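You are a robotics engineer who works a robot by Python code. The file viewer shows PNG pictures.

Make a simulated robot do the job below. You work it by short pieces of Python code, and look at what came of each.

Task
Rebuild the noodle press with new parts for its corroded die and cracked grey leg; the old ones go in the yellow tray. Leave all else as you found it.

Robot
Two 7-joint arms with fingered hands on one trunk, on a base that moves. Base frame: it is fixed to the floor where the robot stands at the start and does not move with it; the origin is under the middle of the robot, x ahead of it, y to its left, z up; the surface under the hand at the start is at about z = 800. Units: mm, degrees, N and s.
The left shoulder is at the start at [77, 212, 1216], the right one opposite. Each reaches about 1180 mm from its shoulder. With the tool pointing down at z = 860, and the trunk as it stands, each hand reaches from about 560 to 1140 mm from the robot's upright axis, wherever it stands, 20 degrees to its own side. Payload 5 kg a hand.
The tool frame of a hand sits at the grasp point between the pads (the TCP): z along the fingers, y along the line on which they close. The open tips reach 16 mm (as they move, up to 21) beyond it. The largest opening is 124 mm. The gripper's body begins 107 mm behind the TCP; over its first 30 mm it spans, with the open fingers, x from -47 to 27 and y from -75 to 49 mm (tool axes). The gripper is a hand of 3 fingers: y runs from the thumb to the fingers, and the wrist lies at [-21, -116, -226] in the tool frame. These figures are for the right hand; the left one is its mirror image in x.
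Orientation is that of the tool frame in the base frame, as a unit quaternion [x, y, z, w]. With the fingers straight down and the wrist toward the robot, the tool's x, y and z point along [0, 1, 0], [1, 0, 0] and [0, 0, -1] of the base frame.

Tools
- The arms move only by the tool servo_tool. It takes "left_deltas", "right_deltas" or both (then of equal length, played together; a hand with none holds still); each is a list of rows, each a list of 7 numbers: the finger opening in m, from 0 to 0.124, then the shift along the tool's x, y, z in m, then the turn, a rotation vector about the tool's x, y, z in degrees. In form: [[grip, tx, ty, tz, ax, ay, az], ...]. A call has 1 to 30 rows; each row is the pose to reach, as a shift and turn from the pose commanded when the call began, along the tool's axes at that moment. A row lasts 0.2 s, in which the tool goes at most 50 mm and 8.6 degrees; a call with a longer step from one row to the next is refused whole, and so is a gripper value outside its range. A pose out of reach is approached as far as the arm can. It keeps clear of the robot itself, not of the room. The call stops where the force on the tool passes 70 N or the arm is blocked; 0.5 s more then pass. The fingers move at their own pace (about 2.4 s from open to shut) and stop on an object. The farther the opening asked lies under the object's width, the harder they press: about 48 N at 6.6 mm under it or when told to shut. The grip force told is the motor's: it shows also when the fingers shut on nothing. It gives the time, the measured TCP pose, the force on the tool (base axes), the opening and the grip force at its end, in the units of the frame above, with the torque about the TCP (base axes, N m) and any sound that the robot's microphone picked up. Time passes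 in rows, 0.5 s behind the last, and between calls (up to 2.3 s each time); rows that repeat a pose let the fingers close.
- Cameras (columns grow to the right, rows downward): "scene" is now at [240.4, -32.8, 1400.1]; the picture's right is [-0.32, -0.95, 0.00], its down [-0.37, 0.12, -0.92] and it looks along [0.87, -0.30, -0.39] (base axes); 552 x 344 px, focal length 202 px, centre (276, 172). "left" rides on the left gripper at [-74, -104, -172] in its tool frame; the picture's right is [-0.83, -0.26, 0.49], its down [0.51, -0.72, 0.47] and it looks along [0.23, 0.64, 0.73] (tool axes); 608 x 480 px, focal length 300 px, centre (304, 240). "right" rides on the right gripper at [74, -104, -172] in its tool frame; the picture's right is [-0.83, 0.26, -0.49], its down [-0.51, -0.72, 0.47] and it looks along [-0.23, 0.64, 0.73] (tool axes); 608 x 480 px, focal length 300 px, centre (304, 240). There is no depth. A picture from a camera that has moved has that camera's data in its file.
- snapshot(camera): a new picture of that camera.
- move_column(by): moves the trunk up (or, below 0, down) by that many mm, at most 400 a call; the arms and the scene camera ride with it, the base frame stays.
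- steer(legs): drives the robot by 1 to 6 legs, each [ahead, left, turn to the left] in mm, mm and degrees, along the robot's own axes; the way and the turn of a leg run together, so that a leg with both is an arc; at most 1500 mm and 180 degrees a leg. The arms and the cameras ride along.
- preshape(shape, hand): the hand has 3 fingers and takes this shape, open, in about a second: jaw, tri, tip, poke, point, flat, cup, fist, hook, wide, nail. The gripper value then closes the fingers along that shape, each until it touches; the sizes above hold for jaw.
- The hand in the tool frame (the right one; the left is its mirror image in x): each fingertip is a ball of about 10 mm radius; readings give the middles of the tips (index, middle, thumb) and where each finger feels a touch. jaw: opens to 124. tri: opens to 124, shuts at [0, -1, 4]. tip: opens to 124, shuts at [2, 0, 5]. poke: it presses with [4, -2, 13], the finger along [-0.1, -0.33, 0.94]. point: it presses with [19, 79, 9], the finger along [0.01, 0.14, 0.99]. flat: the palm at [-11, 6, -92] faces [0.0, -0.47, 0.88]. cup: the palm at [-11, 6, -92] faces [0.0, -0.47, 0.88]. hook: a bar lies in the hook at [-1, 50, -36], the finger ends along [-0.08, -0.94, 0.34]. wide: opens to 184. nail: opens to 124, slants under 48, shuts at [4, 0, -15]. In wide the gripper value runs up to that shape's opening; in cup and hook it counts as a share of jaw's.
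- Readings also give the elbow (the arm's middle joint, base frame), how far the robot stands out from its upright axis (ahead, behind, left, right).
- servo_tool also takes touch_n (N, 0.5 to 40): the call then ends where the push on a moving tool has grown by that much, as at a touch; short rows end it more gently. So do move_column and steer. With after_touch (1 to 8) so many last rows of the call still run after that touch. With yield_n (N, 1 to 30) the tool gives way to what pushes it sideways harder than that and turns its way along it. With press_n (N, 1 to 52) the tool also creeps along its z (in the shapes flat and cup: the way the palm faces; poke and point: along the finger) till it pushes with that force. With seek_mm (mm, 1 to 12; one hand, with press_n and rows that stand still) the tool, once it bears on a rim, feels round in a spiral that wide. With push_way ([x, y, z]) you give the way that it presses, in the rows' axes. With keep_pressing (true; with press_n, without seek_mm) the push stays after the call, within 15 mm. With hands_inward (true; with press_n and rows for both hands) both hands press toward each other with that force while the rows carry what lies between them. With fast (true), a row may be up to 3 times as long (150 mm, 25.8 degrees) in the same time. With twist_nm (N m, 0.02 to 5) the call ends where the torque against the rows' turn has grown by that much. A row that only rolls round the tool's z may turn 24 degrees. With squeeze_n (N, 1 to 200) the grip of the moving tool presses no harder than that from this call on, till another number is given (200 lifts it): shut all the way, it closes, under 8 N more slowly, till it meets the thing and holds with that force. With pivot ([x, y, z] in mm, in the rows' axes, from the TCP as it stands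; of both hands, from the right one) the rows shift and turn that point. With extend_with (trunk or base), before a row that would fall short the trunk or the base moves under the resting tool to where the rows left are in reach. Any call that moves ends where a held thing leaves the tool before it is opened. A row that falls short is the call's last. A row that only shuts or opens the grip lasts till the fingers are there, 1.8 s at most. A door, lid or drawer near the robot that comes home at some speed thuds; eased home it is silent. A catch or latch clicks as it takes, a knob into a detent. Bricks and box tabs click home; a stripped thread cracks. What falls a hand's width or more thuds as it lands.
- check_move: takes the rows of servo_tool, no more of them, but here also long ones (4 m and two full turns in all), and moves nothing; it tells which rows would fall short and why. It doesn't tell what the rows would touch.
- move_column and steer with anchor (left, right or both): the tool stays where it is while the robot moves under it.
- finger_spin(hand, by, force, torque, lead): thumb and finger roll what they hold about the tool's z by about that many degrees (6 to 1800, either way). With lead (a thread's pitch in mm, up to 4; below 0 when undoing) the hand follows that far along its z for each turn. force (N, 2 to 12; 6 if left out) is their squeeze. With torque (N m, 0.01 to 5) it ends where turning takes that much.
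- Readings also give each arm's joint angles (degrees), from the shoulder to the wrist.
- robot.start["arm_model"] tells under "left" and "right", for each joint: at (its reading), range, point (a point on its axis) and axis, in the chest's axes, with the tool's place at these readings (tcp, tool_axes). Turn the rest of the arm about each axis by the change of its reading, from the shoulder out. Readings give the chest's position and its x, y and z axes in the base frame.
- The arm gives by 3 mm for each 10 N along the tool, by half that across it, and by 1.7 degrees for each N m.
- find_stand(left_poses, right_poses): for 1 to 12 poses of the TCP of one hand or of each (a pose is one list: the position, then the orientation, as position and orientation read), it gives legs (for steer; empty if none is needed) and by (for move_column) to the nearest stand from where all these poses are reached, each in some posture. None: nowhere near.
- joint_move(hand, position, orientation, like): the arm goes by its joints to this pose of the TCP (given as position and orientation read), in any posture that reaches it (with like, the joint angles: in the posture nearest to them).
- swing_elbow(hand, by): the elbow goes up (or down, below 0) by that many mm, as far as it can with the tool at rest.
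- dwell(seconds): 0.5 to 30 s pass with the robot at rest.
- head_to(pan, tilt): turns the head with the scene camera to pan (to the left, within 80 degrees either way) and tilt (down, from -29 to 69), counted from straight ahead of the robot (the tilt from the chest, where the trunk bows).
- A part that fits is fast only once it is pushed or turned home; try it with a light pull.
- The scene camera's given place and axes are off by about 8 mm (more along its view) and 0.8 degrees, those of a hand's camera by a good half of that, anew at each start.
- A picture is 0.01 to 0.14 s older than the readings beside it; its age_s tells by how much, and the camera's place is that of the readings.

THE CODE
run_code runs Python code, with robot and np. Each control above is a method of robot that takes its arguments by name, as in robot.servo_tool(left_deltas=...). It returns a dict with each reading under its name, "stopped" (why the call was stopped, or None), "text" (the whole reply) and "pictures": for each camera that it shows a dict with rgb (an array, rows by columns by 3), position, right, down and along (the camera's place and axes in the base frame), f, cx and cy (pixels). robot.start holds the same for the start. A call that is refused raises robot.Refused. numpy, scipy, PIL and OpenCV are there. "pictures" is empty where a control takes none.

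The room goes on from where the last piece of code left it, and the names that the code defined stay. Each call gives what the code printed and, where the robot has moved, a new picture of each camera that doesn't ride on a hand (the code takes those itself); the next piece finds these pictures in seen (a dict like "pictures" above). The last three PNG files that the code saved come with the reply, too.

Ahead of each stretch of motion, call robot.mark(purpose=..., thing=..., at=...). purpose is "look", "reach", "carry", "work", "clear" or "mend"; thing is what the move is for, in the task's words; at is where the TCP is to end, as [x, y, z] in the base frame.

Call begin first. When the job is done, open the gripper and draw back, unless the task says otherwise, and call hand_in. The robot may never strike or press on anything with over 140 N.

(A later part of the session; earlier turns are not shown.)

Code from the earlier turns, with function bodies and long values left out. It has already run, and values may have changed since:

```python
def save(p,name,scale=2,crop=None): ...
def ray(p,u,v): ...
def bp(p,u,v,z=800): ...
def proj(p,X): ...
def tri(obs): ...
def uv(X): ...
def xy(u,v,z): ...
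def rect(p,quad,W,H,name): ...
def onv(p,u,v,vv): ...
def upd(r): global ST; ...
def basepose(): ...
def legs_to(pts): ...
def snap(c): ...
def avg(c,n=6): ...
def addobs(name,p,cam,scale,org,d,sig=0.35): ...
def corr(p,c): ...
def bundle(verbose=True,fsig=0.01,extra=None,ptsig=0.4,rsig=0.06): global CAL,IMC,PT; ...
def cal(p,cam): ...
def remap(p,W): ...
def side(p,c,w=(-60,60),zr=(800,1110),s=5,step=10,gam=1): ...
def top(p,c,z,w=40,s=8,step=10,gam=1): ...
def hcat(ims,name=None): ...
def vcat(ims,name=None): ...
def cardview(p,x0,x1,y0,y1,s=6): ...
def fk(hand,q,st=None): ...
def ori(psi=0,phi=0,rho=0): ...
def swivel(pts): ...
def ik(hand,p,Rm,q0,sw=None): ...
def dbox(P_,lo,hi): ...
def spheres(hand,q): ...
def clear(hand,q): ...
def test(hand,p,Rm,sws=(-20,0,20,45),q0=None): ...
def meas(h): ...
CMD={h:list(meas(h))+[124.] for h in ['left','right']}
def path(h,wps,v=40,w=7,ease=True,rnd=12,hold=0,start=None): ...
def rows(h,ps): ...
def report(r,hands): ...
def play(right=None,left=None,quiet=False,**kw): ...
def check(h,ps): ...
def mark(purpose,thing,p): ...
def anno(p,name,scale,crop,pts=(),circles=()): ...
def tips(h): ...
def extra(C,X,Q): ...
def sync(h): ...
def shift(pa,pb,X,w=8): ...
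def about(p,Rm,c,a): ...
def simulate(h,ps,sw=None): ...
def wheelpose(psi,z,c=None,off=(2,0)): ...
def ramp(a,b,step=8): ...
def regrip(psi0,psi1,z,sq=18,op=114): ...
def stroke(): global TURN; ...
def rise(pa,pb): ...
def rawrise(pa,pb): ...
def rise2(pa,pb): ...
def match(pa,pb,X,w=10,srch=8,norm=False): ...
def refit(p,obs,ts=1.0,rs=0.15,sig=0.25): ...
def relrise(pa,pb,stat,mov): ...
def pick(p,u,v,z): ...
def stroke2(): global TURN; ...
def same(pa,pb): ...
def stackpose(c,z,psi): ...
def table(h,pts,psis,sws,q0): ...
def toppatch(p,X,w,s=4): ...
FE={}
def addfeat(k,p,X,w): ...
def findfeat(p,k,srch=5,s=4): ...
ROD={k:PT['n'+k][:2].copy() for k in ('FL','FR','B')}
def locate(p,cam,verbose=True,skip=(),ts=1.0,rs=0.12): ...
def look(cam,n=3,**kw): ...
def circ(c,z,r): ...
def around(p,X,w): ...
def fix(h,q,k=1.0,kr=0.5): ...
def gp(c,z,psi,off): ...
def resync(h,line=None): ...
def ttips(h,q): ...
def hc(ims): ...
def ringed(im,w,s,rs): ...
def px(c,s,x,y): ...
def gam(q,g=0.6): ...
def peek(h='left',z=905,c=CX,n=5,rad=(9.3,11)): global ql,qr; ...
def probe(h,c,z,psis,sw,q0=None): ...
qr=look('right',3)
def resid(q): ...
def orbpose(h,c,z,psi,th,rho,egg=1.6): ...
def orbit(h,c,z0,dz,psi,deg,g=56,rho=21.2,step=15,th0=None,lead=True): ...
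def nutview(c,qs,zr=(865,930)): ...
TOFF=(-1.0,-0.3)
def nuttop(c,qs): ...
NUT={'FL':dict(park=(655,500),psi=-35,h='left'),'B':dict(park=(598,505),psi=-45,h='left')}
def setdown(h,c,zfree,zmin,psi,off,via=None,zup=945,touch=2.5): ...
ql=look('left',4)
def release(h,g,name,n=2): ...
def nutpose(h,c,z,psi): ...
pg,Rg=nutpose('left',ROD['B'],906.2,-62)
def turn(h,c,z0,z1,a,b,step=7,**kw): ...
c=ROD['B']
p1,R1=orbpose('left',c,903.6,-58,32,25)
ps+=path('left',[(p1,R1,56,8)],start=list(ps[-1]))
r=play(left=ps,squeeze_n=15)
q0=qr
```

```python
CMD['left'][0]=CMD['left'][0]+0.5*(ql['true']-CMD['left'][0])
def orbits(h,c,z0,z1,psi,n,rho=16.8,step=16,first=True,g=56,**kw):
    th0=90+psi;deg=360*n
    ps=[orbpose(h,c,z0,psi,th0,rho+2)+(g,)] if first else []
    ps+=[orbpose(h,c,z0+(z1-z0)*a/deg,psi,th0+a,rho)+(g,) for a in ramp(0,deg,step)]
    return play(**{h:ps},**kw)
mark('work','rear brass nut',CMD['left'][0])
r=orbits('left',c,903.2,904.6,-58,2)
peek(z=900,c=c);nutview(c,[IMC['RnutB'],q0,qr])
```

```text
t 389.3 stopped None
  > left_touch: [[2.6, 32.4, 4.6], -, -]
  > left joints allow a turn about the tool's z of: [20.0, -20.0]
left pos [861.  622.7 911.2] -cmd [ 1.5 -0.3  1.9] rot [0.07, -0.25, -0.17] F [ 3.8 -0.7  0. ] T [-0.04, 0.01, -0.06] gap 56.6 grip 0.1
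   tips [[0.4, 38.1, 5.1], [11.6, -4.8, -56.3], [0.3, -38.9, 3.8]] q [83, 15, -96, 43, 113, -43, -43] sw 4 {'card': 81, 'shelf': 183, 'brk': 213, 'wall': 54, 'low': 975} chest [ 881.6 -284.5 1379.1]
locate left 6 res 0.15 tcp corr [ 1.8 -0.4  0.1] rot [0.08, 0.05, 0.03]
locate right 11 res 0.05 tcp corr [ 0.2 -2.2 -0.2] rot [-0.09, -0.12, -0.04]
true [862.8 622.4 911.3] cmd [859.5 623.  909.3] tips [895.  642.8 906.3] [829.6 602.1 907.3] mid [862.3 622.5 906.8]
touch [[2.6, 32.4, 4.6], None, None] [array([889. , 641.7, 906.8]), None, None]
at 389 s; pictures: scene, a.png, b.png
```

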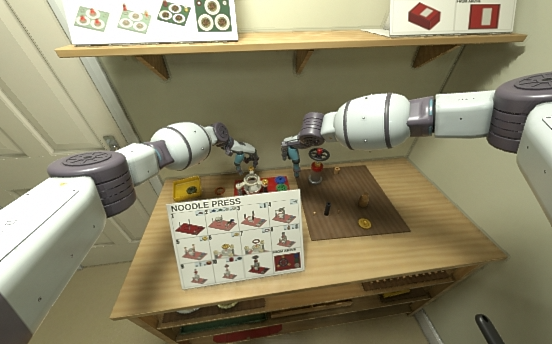

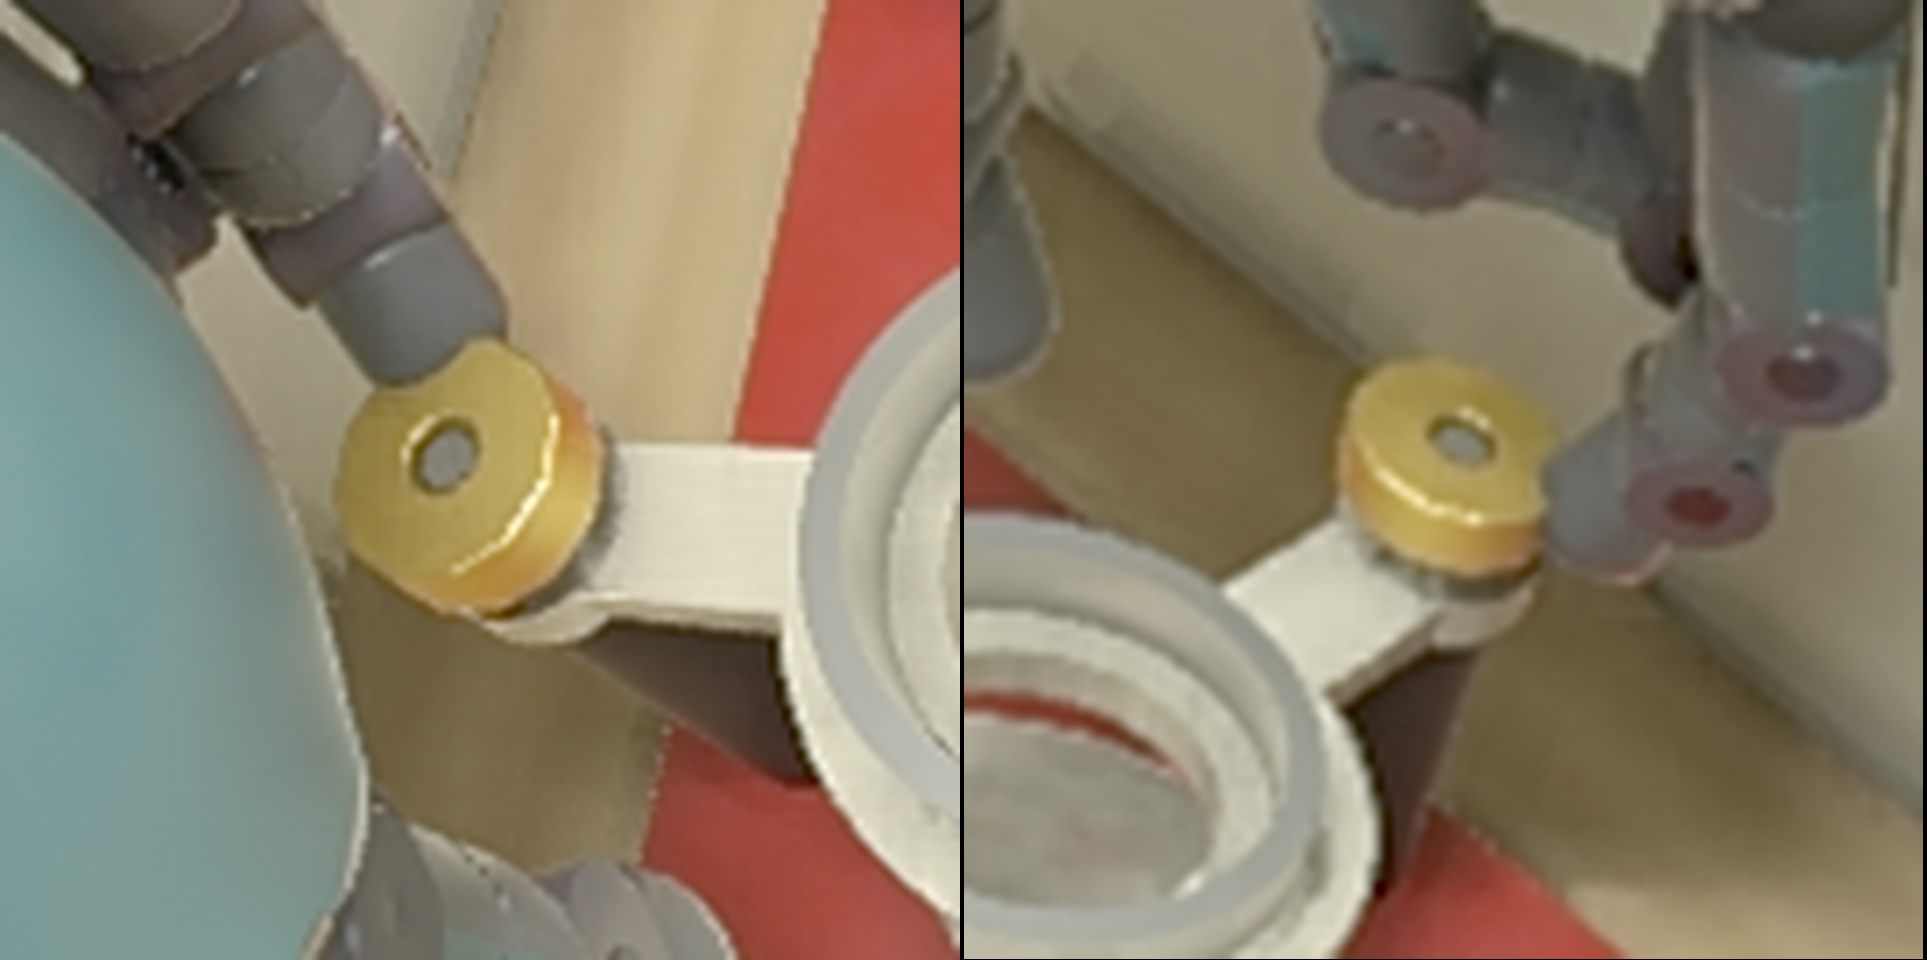

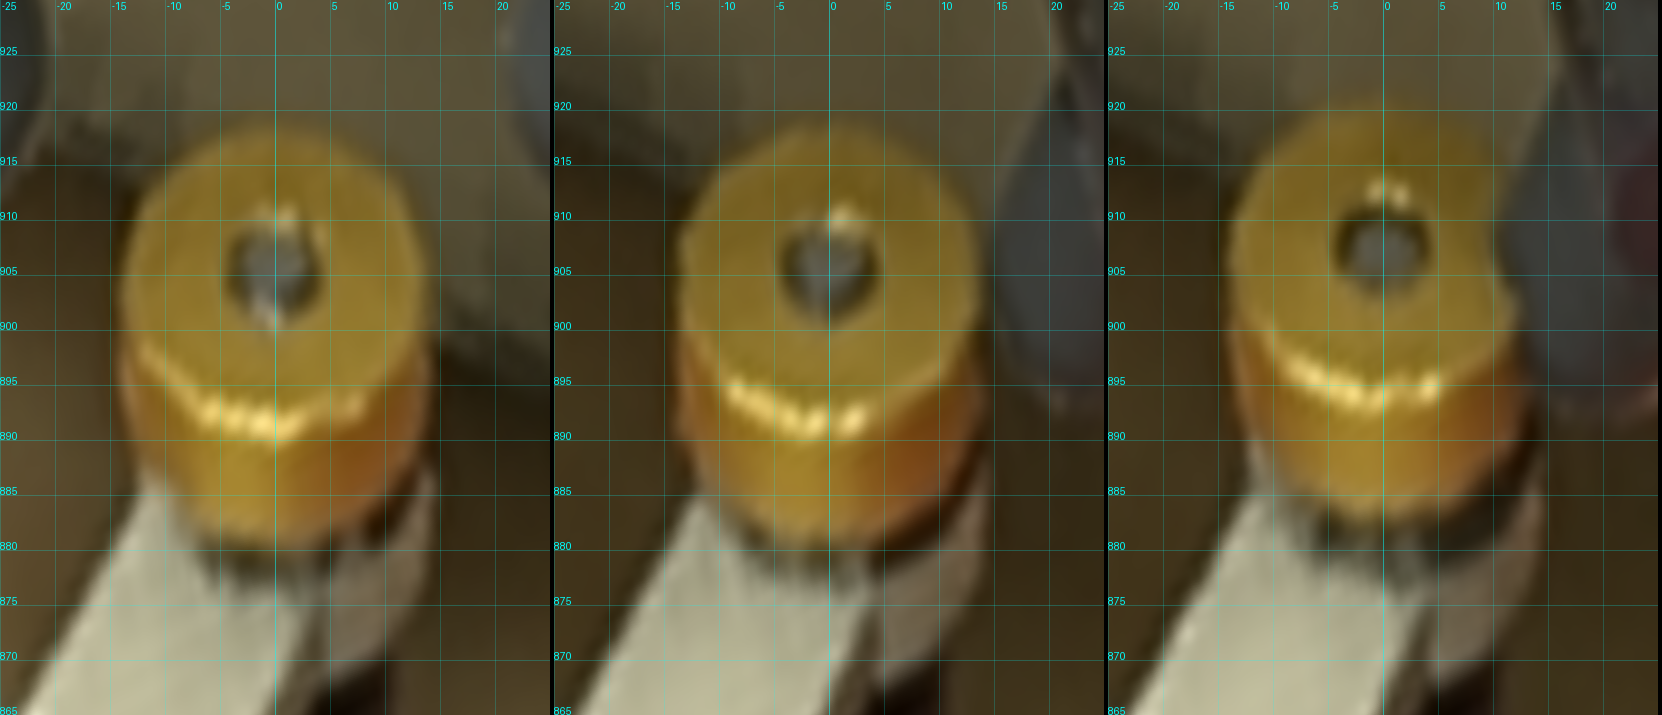

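```python
q0=qr
r=orbits('left',c,903.8,905.2,-58,2,rho=16.2,first=False)
peek(z=900,c=c);nutview(c,[IMC['RnutB'],q0,qr])
```

```text
t 399.4 stopped None
  > left_touch: [[0.6, 32.6, 4.7], -, -]
  > left joints allow a turn about the tool's z of: [20.0, -20.0]
left pos [861.  621.9 909.6] -cmd [ 2.  -0.7 -0.3] rot [0.09, -0.13, -0.33] F [ 5.5 -0.2  0.1] T [-0.01, -0.07, -0.09] gap 57.3 grip 0.0
   tips [[-0.6, 39.4, 4.7], [11.6, -4.8, -56.3], [0.3, -38.9, 3.8]] q [83, 15, -95, 43, 112, -44, -43] sw 3 {'card': 81, 'shelf': 183, 'brk': 213, 'wall': 54, 'low': 975} chest [ 882.6 -283.8 1379.7]
locate left 6 res 0.12 tcp corr [ 0.7 -0.1 -0. ] rot [0.02, -0.01, 0.0]
locate right 12 res 0.09 tcp corr [ 0.2 -2.2 -0.1] rot [-0.09, -0.12, -0.04]
true [861.7 621.9 909.6] cmd [859.  622.7 909.9] tips [895.6 642.  905. ] [828.5 601.7 905.7] mid [862.  621.9 905.3]
touch [[0.6, 32.6, 4.7], None, None] [array([889.2, 639.5, 905. ]), None, None]
at 399 s; pictures: scene, a.png, b.png
```

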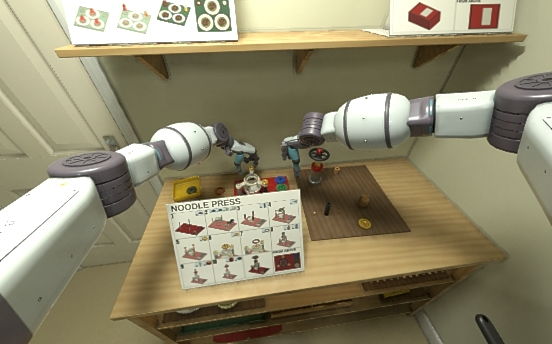

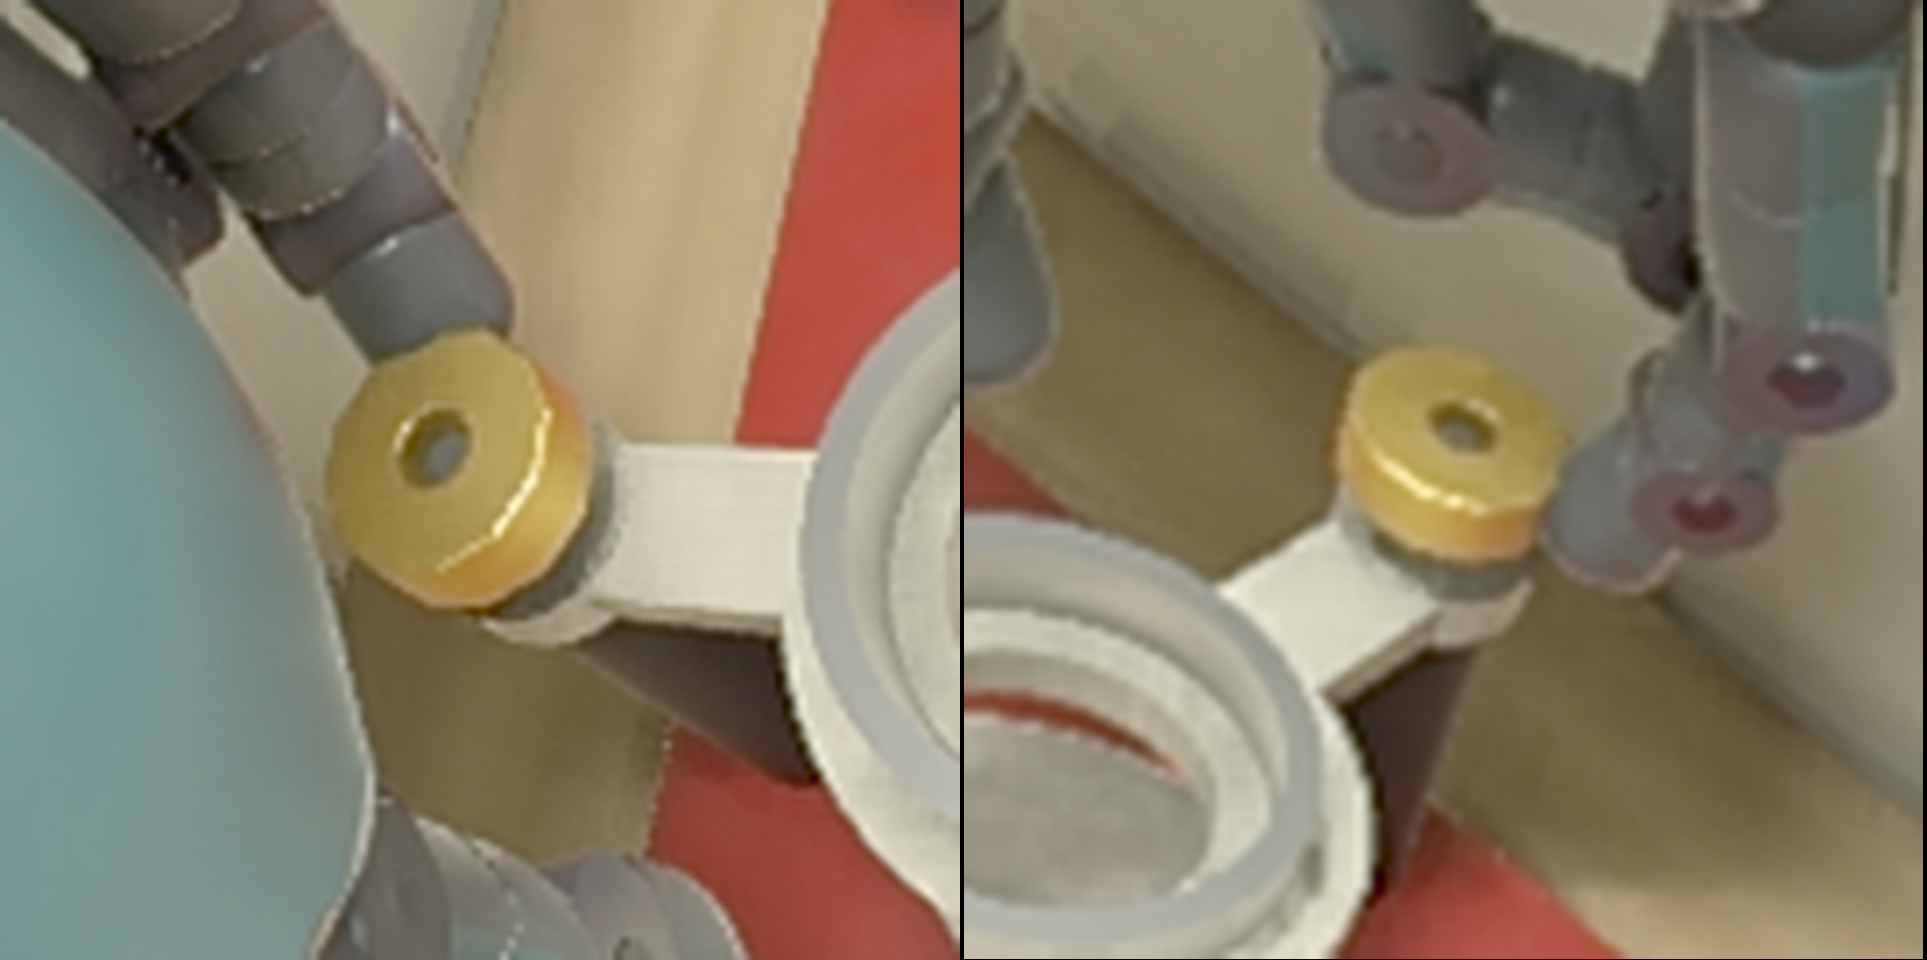

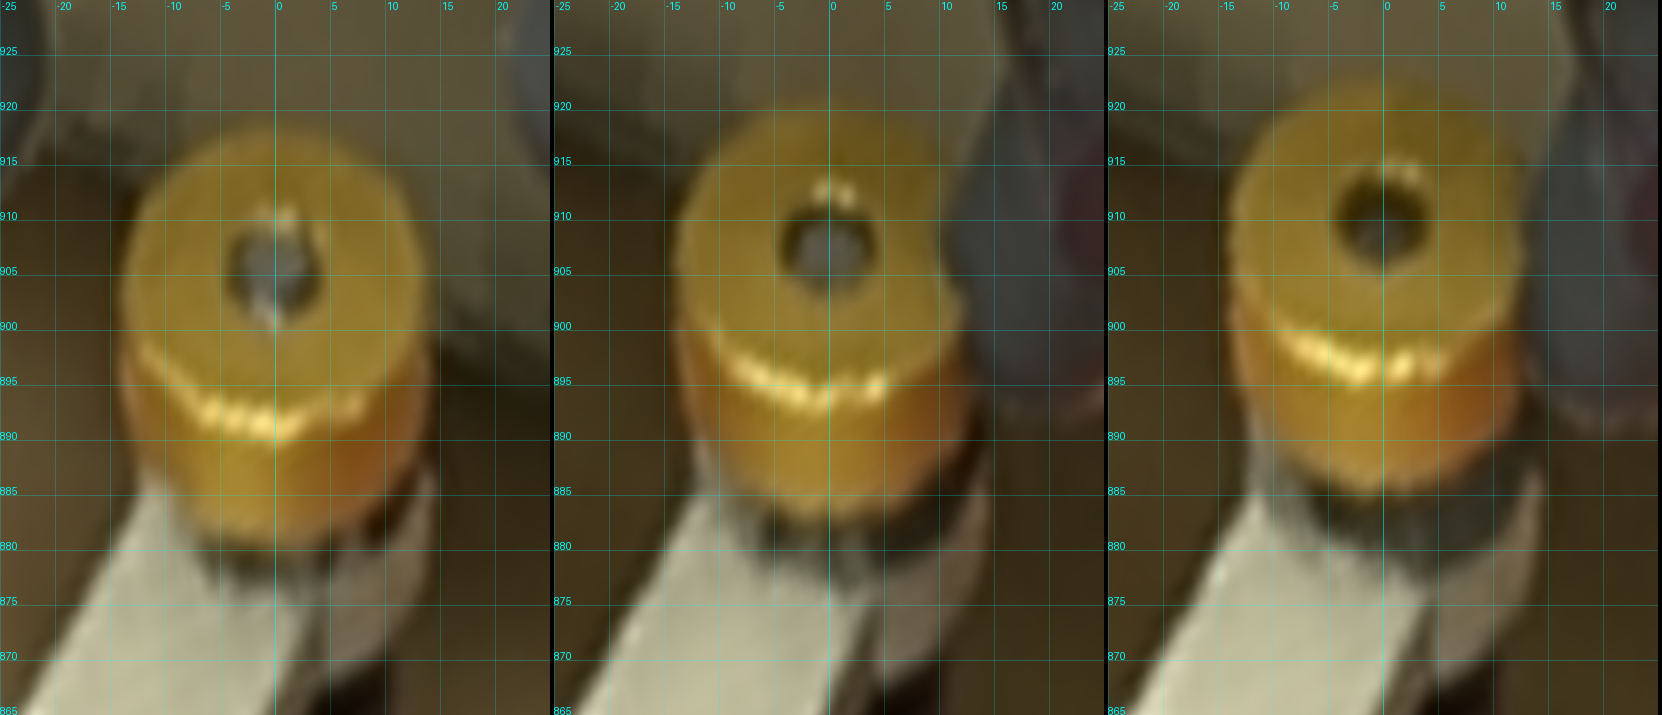

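```python
r=orbits('left',c,905.2,905.4,-58,1,rho=17,first=False,quiet=True)
ql=look('left',3);CMD['left'][0]=CMD['left'][0]+0.3*(ql['true']-CMD['left'][0])
pg,Rg=nutpose('left',c,909.6,-58)
mark('reach','rear brass nut',pg)
r=play(left=path('left',[(pg,Rg,36,7)])+[(pg,Rg,0)]*3,squeeze_n=7,quiet=True)
peek(z=903,c=c);IMC['LnutBheld']=ql;q0=qr
p,Rm=CMD['left'][:2]
mark('carry','rear brass nut',p+[0,0,16])
r=play(left=path('left',[(p+[0,0,5],Rm,0,1.7),(p+[0,0,16],Rm,0,4)],rnd=0),touch_n=3.5)
if r['stopped']: resync('left')
peek(z=910,c=c);nutview(c,[IMC['RnutB'],q0,qr],zr=(875,945))
```

```text
locate left 6 res 0.11 tcp corr [ 1.  -0.1 -0.2] rot [0.05, 0.02, 0.03]
locate left 7 res 0.23 tcp corr [ 0.1  0.  -1.1] rot [-0.04, -0.01, 0.03]
locate right 12 res 0.11 tcp corr [ 0.2 -2.2 -0.2] rot [-0.08, -0.13, -0.04]
true [876.1 633.9 908.3] cmd [876.7 634.9 909.6] tips [895.2 642.4 902.9] [857.6 621.2 905. ] mid [876.4 631.8 903.9]
touch [[-1.4, 12.0, 5.2], None, [0.5, -12.5, 4.7]] [array([887. , 639.1, 903.1]), None, array([865.2, 627.7, 903.6])]
t 409.4 stopped None
  > left_touch: [[-1.3, 12.8, 4.6], -, [1.8, -12.6, 4.0]]
  > left joints allow a turn about the tool's z of: [10.0, -20.0]
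left pos [875.3 634.  924.9] -cmd [-1.4 -0.9 -0.7] rot [0.09, -0.13, -0.01] F [-0.3 -0.4 -0.7] T [-0.0, -0.01, 0.0] gap 22.6 grip 6.7
   tips [[-2.9, 20.7, 5.5], [13.2, -4.1, -69.6], [-1.0, -22.4, 3.2]] q [84, 13, -94, 40, 113, -45, -44] sw 3 {'card': 93, 'shelf': 170, 'brk': 204, 'wall': 43, 'low': 989} chest [ 880.7 -284.1 1380.2]
locate left 7 res 0.18 tcp corr [ 1.6 -0.6  0. ] rot [0.06, 0.03, -0.01]
locate right 12 res 0.10 tcp corr [ 0.1 -2.2 -0.2] rot [-0.08, -0.13, -0.04]
true [876.9 633.4 924.9] cmd [876.7 634.9 925.6] tips [896.  641.9 919.5] [858.4 620.7 921.7] mid [877.2 631.3 920.6]
touch [[-1.3, 12.8, 4.6], None, [1.8, -12.6, 4.0]] [array([888.4, 639.1, 920.4]), None, array([865.3, 628.2, 920.9])]
at 409 s; pictures: scene, a.png, b.png
```

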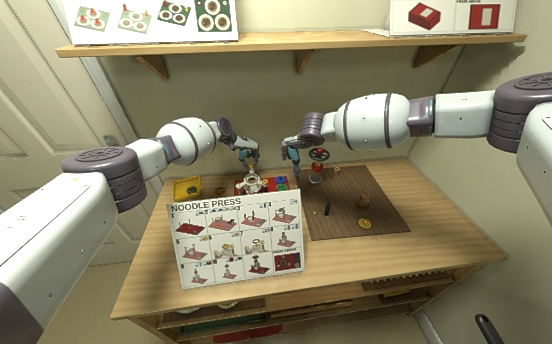

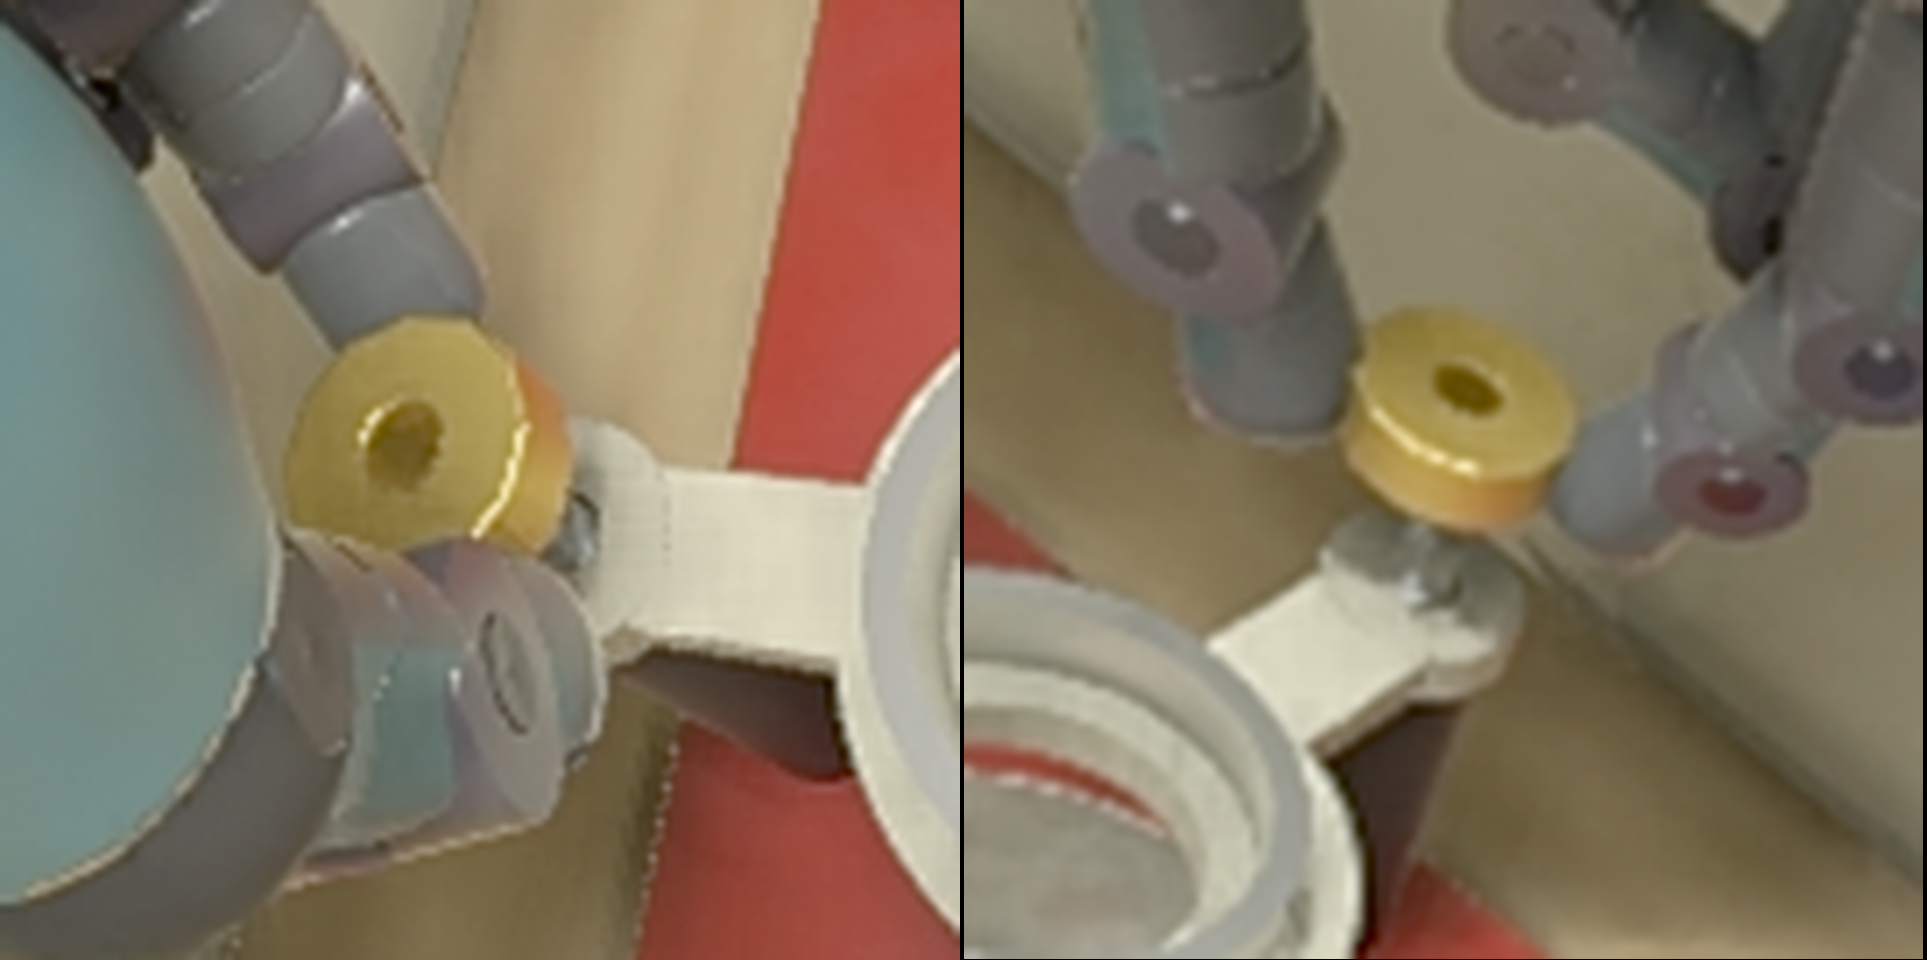

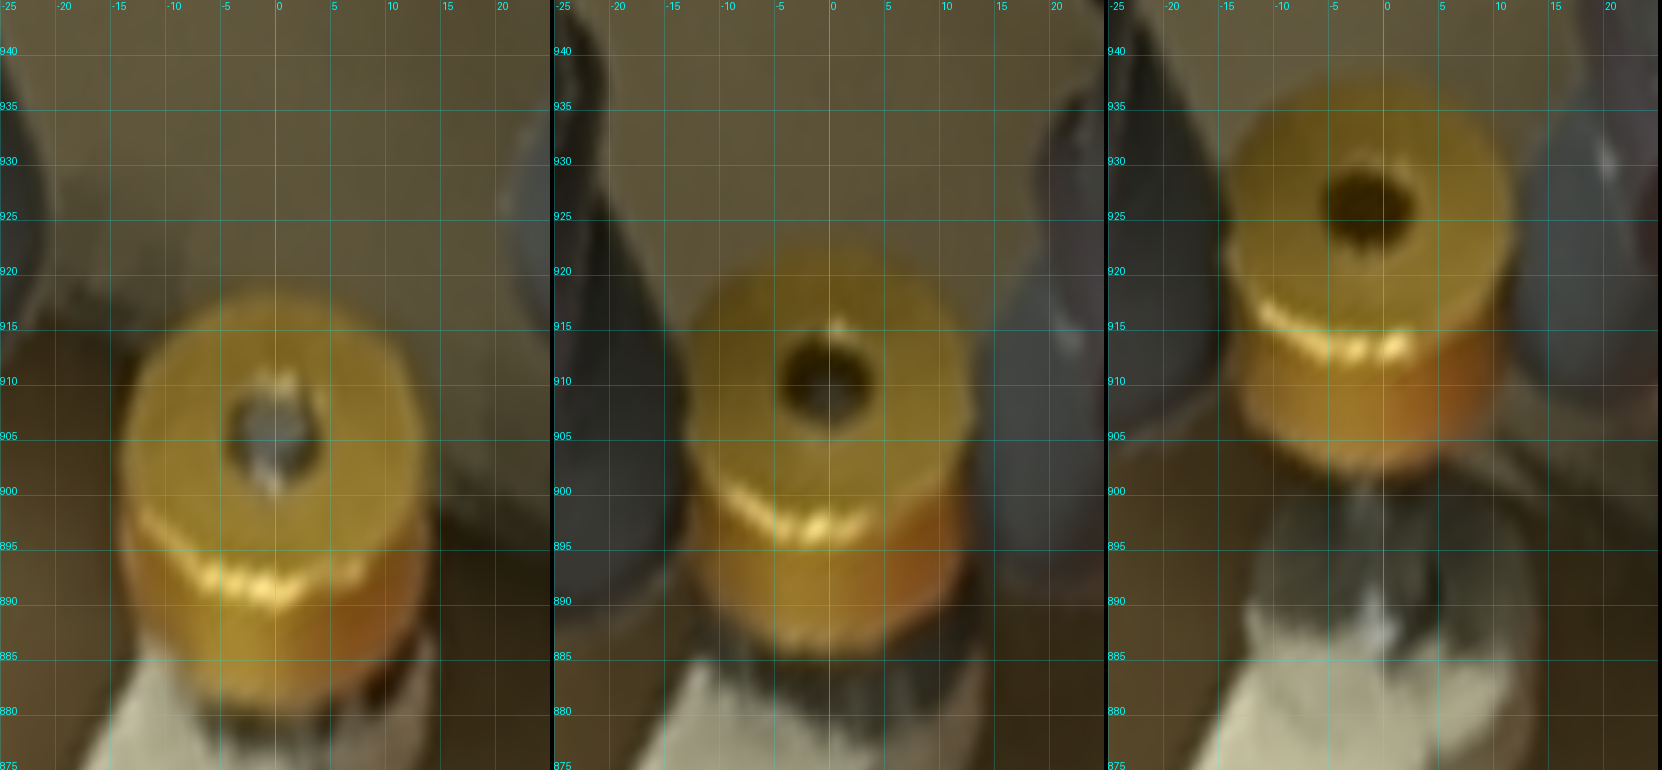

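```python
IMC['LnutBlift']=ql;IMC['RnutFR']=qr
mark('reach','front right brass nut',(936,527,906))
r=upd(robot.preshape(shape='tip',hand='right'));CMD['right'][2]=124
fix('right',qr)
p0,R0,_=CMD['left'];p,Rg=gp(NUT['B']['park'],829,-45,TOFF)
pl=path('left',[((p0[0],p0[1],947),R0,0,16),((p[0]+25,p[1]+10,925),Rg,0,34),((p[0],p[1],874),Rg,0,30),(p,Rg,0,18)],rnd=8)
pg,Rr=nutpose('right',ROD['FR'],927,-30)
pr=[tuple(CMD['right'])]*3+path('right',[(pg+[10,0,30],Rr,44,25),(pg,Rr,40,12)],rnd=8,hold=1)
simulate('left',pl,sw=0);simulate('right',pr);print(len(pl),len(pr))
mark('carry','rear brass nut',(p[0],p[1],818))
r=play(left=pl,right=pr)
if not r['stopped']:
    r=play(left=path('left',[((p[0],p[1],821),Rg,0,3),((p[0],p[1],814.5),Rg,0,1.3)],ease=False,rnd=0),touch_n=2.5)
    if r['stopped']: resync('left')
ql=look('left',4);qr=look('right',4);print(qr['true'],CMD['right'][0])
hcat([anno(gam(ql),None,6,around(ql,(598,505,812),80)),anno(gam(qr),None,6,around(qr,(935,527,905),80))],'a.png')
```

```text
left n 16 worst {'card': 63, 'shelf': 160, 'brk': 190, 'wall': 42, 'low': 893} ikerr 0.0 qend [ 68.  46. -82.  71.  94. -37. -31.]
right n 15 worst {'card': 65, 'shelf': 161, 'brk': 192, 'wall': 151, 'low': 991} ikerr 0.0 qend [  94.   21. -113.   82. -129.   71.  -73.]
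16 15
t 414.3 stopped None
  > left_touch: [[-2.9, 12.9, 4.1], -, [-0.2, -12.5, 2.9]]
  > left joints allow a turn about the tool's z of: [70.0, 0.0]
  > right joints allow a turn about the tool's z of: [100.0, -60.0]
right pos [936.7 530.4 928.8] -cmd [0.8 3.3 1.8] rot [0.0, 0.0, -0.02] F [0.1 0.2 0.5] T [0.03, -0.0, 0.0] gap 42.0 grip 0.0
   tips [[0.8, 29.7, 5.0], [-13.4, -4.1, -57.4], [-0.2, -32.0, 2.6]] q [92, 22, -110, 81, -131, 73, -75] sw 14 {'card': 68, 'shelf': 190, 'brk': 233, 'wall': 148, 'low': 992} chest [ 880.7 -283.8 1379.8]
left pos [596.4 504.3 828. ] -cmd [-1.1 -1.7 -1. ] rot [-0.03, -0.34, 0.13] F [ 0.2  0.3 -1.2] T [0.03, -0.0, 0.01] gap 23.3 grip 6.9
   tips [[-2.9, 20.7, 5.5], [13.2, -2.9, -71.2], [-0.4, -23.4, 2.5]] q [79, 46, -101, 71, 107, -29, -33] sw 13 {'card': 82, 'shelf': 287, 'brk': 336, 'wall': 171, 'low': 892} chest [ 880.7 -283.8 1379.8]
t 416.6 stopped stopped in row 8 (left hand): the force on the tool changed by as much as was asked; the commanded pose now lies on the row's line, as far along as the tool got
  > left_touch: [[-2.4, 13.8, 5.6], -, [-0.3, -14.7, 3.6]]
  > left joints allow a turn about the tool's z of: [70.0, 0.0]
  > stopped in row 8 (left hand): the force on the tool changed by as much as was asked; the commanded pose now lies on the row's line, as far along as the tool got
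left pos [598.3 506.7 817.5] -cmd [0.8 0.8 3. ] rot [-0.03, -0.34, 0.13] F [-0.1  0.7 -0.8] T [0.0, 0.0, 0.01] gap 22.4 grip 6.8
   tips [[-2.9, 20.7, 5.5], [13.2, -2.9, -71.2], [0.3, -21.5, 3.7]] q [78, 45, -101, 69, 109, -28, -35] sw 14 {'card': 90, 'shelf': 294, 'brk': 342, 'wall': 168, 'low': 881} chest [ 880.8 -284.3 1380.3]
locate left 3 res 0.12 tcp corr [0.2 0.1 0.4] rot [0.04, -0.0, -0.02]
locate right 3 res 0.08 tcp corr [-1.4  0.4 -0.2] rot [0.01, -0.06, 0.03]
[935.3 530.9 928.4] [936.  527.1 927. ]
at 417 s; pictures: scene, a.png
```

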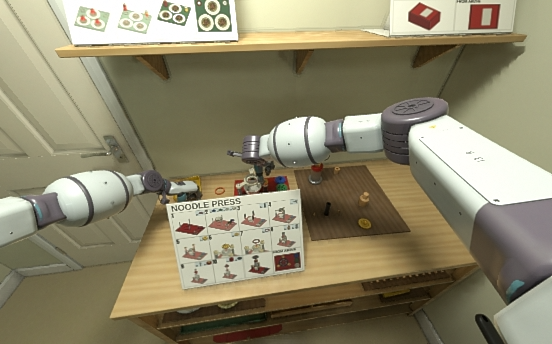

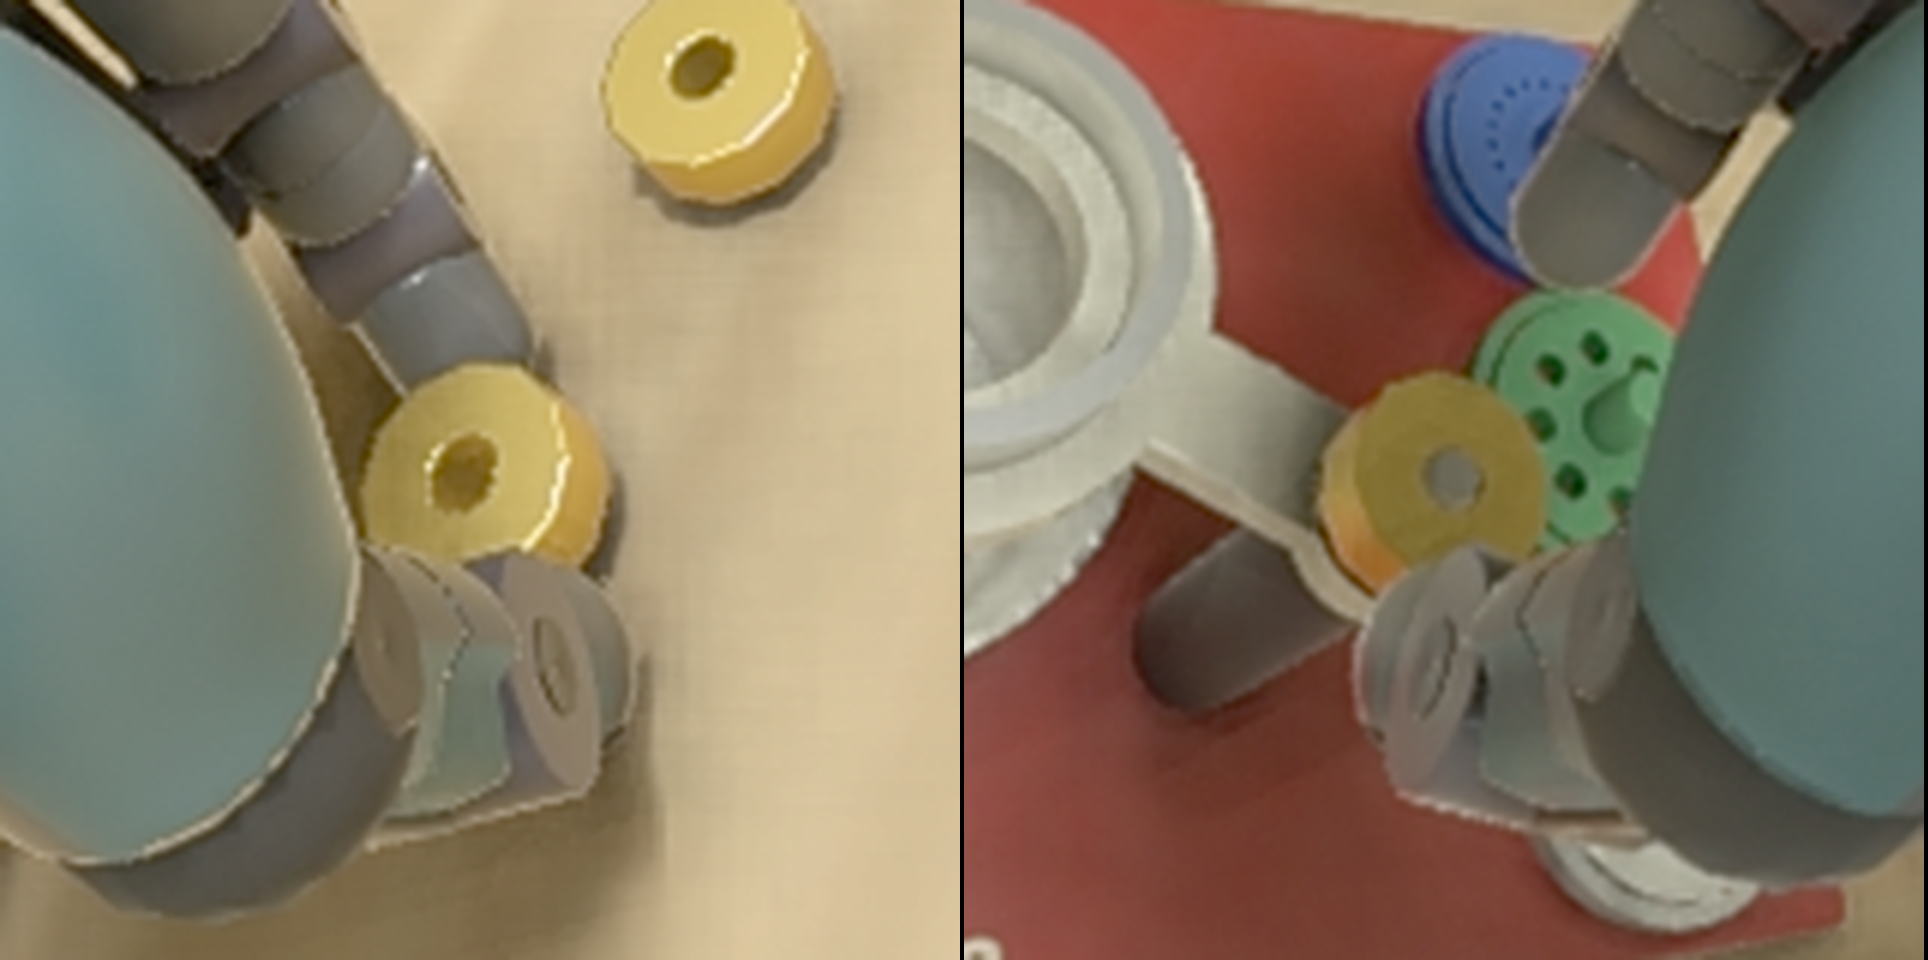

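```python
release('left',38,'rear brass nut')
NUT['B'].update(cmd=CMD['left'][0].copy(),m=meas('left')[0].copy(),pic=look('left',4))
c=ROD['FR'];resid(qr)
print('rod top in right picture',findfeat(qr,'nFRt'))
IMC['RnutFRh']=qr
fix('right',qr)
p,Rm=CMD['left'][:2]
pl=path('left',[(p+[0,0,35],Rm,38,18),((675,520,935),ori(-35),38,26)],rnd=8)
pg,Rg=nutpose('right',c,905,-30)
mark('reach','front right brass nut',pg)
pr=path('right',[(pg+[0,0,10],Rg,38,7),(pg,Rg,34,5)],rnd=0)
r=play(left=pl,right=pr)
r=play(right=[(pg,Rg,0)]*3,squeeze_n=11)
FE.pop('nFRt',None)
peek('right',z=900,c=c)
```

```text
locate left 3 res 0.11 tcp corr [0.2 0.  0.4] rot [0.04, -0.0, -0.02]
{'lgV': ([0.0, -0.0], 0.89), 'lgo': ([-0.0, -0.0], 0.93), 'lga': ([-0.0, 0.0], 0.95)}
rod top in right picture (array([288.1, 311.6]), 0.5948372483253479, array([ 0.9, -0.2]))
t 420.6 stopped None
  > left joints allow a turn about the tool's z of: [0.0, 0.0]
  > right joints allow a turn about the tool's z of: [100.0, -60.0]
right pos [936.5 526.8 905.1] -cmd [ 0.5 -0.2  0.1] rot [0.0, 0.0, -0.02] F [ 0.2 -1.   0.5] T [-0.02, 0.02, 0.01] gap 34.2 grip 0.0
   tips [[1.1, 26.7, 4.9], [-13.4, -4.1, -57.4], [-0.6, -27.5, 2.8]] q [90, 21, -111, 80, -132, 72, -74] sw 14 {'card': 51, 'shelf': 207, 'brk': 249, 'wall': 154, 'low': 969} chest [ 881.1 -287.  1380.4]
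left pos [674.1 521.  934.7] -cmd [-0.9  1.  -0.3] rot [0.23, 0.0, 0.02] F [-0.5 -0.6 -0.2] T [-0.0, -0.03, 0.0] gap 39.7 grip 0.0
   tips [[-1.2, 28.8, 5.2], [12.4, -4.6, -56.9], [0.3, -30.6, 4.0]] q [93, 44, -111, 82, 85, -29, 8] sw 17 {'card': 73, 'shelf': 199, 'brk': 237, 'wall': 156, 'low': 1000} chest [ 881.1 -287.  1380.4]
t 422.1 stopped None
  > left_mean force: [0.12, 0.12, -0.27]
  > right_mean force: [1.1, 0.62, 0.49]
  > right_touch: [[0.5, 11.9, 6.0], -, [0.6, -13.9, 3.1]]
  > right joints allow a turn about the tool's z of: [100.0, -60.0]
right pos [936.8 527.9 905.3] -cmd [0.8 0.9 0.3] rot [0.0, 0.0, -0.02] F [ 0.9  2.2 -0.5] T [0.05, -0.06, 0.02] gap 19.9 grip 11.2
   tips [[2.4, 19.1, 6.3], [-12.6, -5.2, -64.9], [-0.2, -21.7, 2.8]] q [90, 21, -111, 80, -132, 72, -74] sw 14 {'card': 52, 'shelf': 206, 'brk': 249, 'wall': 153, 'low': 969} chest [ 881.3 -286.9 1380.4]
locate left 5 res 0.06 tcp corr [-0.5 -0.5 -0.3] rot [-0.04, 0.01, -0.01]
locate right 3 res 0.12 tcp corr [-0.6  0.5  0.3] rot [0.02, -0.03, 0.01]
true [936.2 528.4 905.6] cmd [936.  527.1 905. ] tips [943.6 546.1 899.3] [925.5 509.5 902.8] mid [934.5 527.8 901.1]
touch [[0.5, 11.9, 6.0], None, [0.6, -13.9, 3.1]] [array([941.7, 539. , 899.6]), None, array([928.7, 516.7, 902.5])]
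at 422 s; pictures: scene, a.png
```

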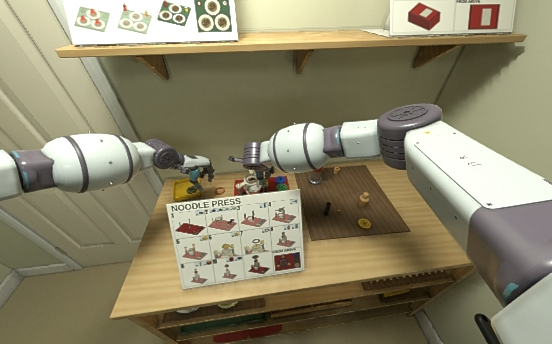

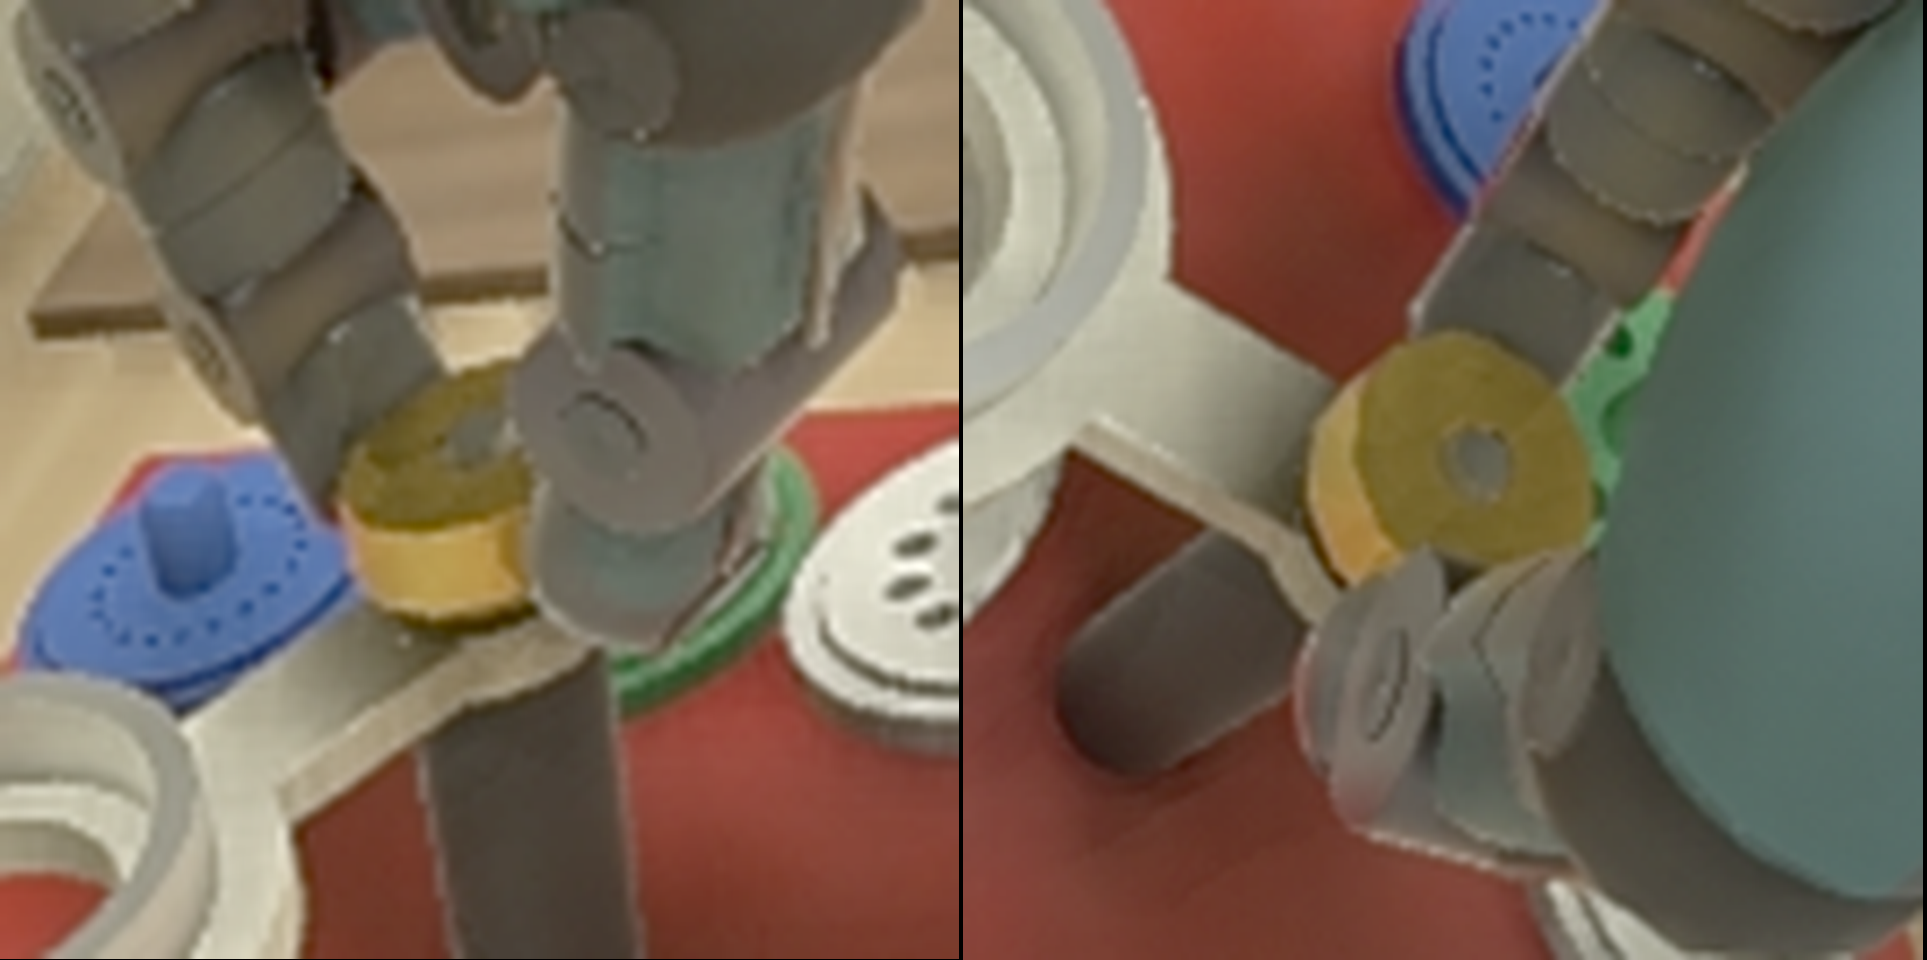

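```python
IMC['LnutFR0']=ql;IMC['RnutFR0']=qr
mark('work','front right brass nut',nutpose('right',c,905,5)[0])
for a,b,s in ((-30,-23,3.5),(-23,-15,4),(-15,5,7)):
    r=turn('right',c,905,905,a,b,s,twist_nm=0.5,quiet=True)
    print(b,'T',np.round(uv(r['right_wrist_torque']),2).tolist(),'F',uv(r['right_wrist_force']),r['right_fingertips'],r['stopped'])
    if r['stopped']: break
report(r,['right'])
peek('right',z=900,c=c)
hcat([top(q,c,905,w=20,s=12,step=5,gam=.7) for q in (IMC['RnutFR0'],qr)],'b.png')
```

```text
-23 T [0.0, 0.0, -0.09] F [ 1.1  3.1 -0.1] [[2.4, 19.1, 6.3], [-12.9, -2.9, -69.6], [1.6, -21.7, 3.7]] None
-15 T [0.06, -0.02, -0.03] F [1.2 5.  0.1] [[2.2, 20.0, 5.7], [-12.9, -2.9, -69.6], [0.3, -21.4, 2.7]] None
5 T [0.06, 0.05, -0.05] F [0.3 3.4 0.1] [[2.0, 18.9, 5.5], [-13.2, -2.9, -71.4], [0.0, -20.5, 2.2]] None
t 425.1 stopped None
  > right_touch: [[0.9, 13.1, 5.9], -, [1.5, -13.0, 3.3]]
  > right joints allow a turn about the tool's z of: [130.0, -30.0]
right pos [937.7 529.2 903.9] -cmd [ 1.8  1.5 -1.1] rot [0.44, -0.2, -0.16] F [0.3 3.4 0.1] T [0.06, 0.05, -0.05] gap 19.0 grip 11.3
   tips [[2.0, 18.9, 5.5], [-13.2, -2.9, -71.4], [0.0, -20.5, 2.2]] q [92, 27, -114, 84, -133, 47, -102] sw 18 {'card': 48, 'shelf': 207, 'brk': 248, 'wall': 148, 'low': 968} chest [ 881.1 -286.6 1380.4]
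locate left 5 res 0.07 tcp corr [-0.6 -0.5 -0.2] rot [-0.02, 0.02, -0.01]
locate right 5 res 0.13 tcp corr [ 0.7 -0.9 -0.4] rot [-0.06, 0.0, 0.02]
true [938.5 528.3 903.5] cmd [935.9 527.7 905. ] tips [934.9 547.  898.1] [940.2 507.9 901.1] mid [937.5 527.5 899.6]
touch [[0.9, 13.1, 5.9], None, [1.5, -13.0, 3.3]] [array([936.5, 541.4, 897.7]), None, array([938.1, 515.3, 900.1])]
at 425 s; pictures: scene, a.png, b.png
```

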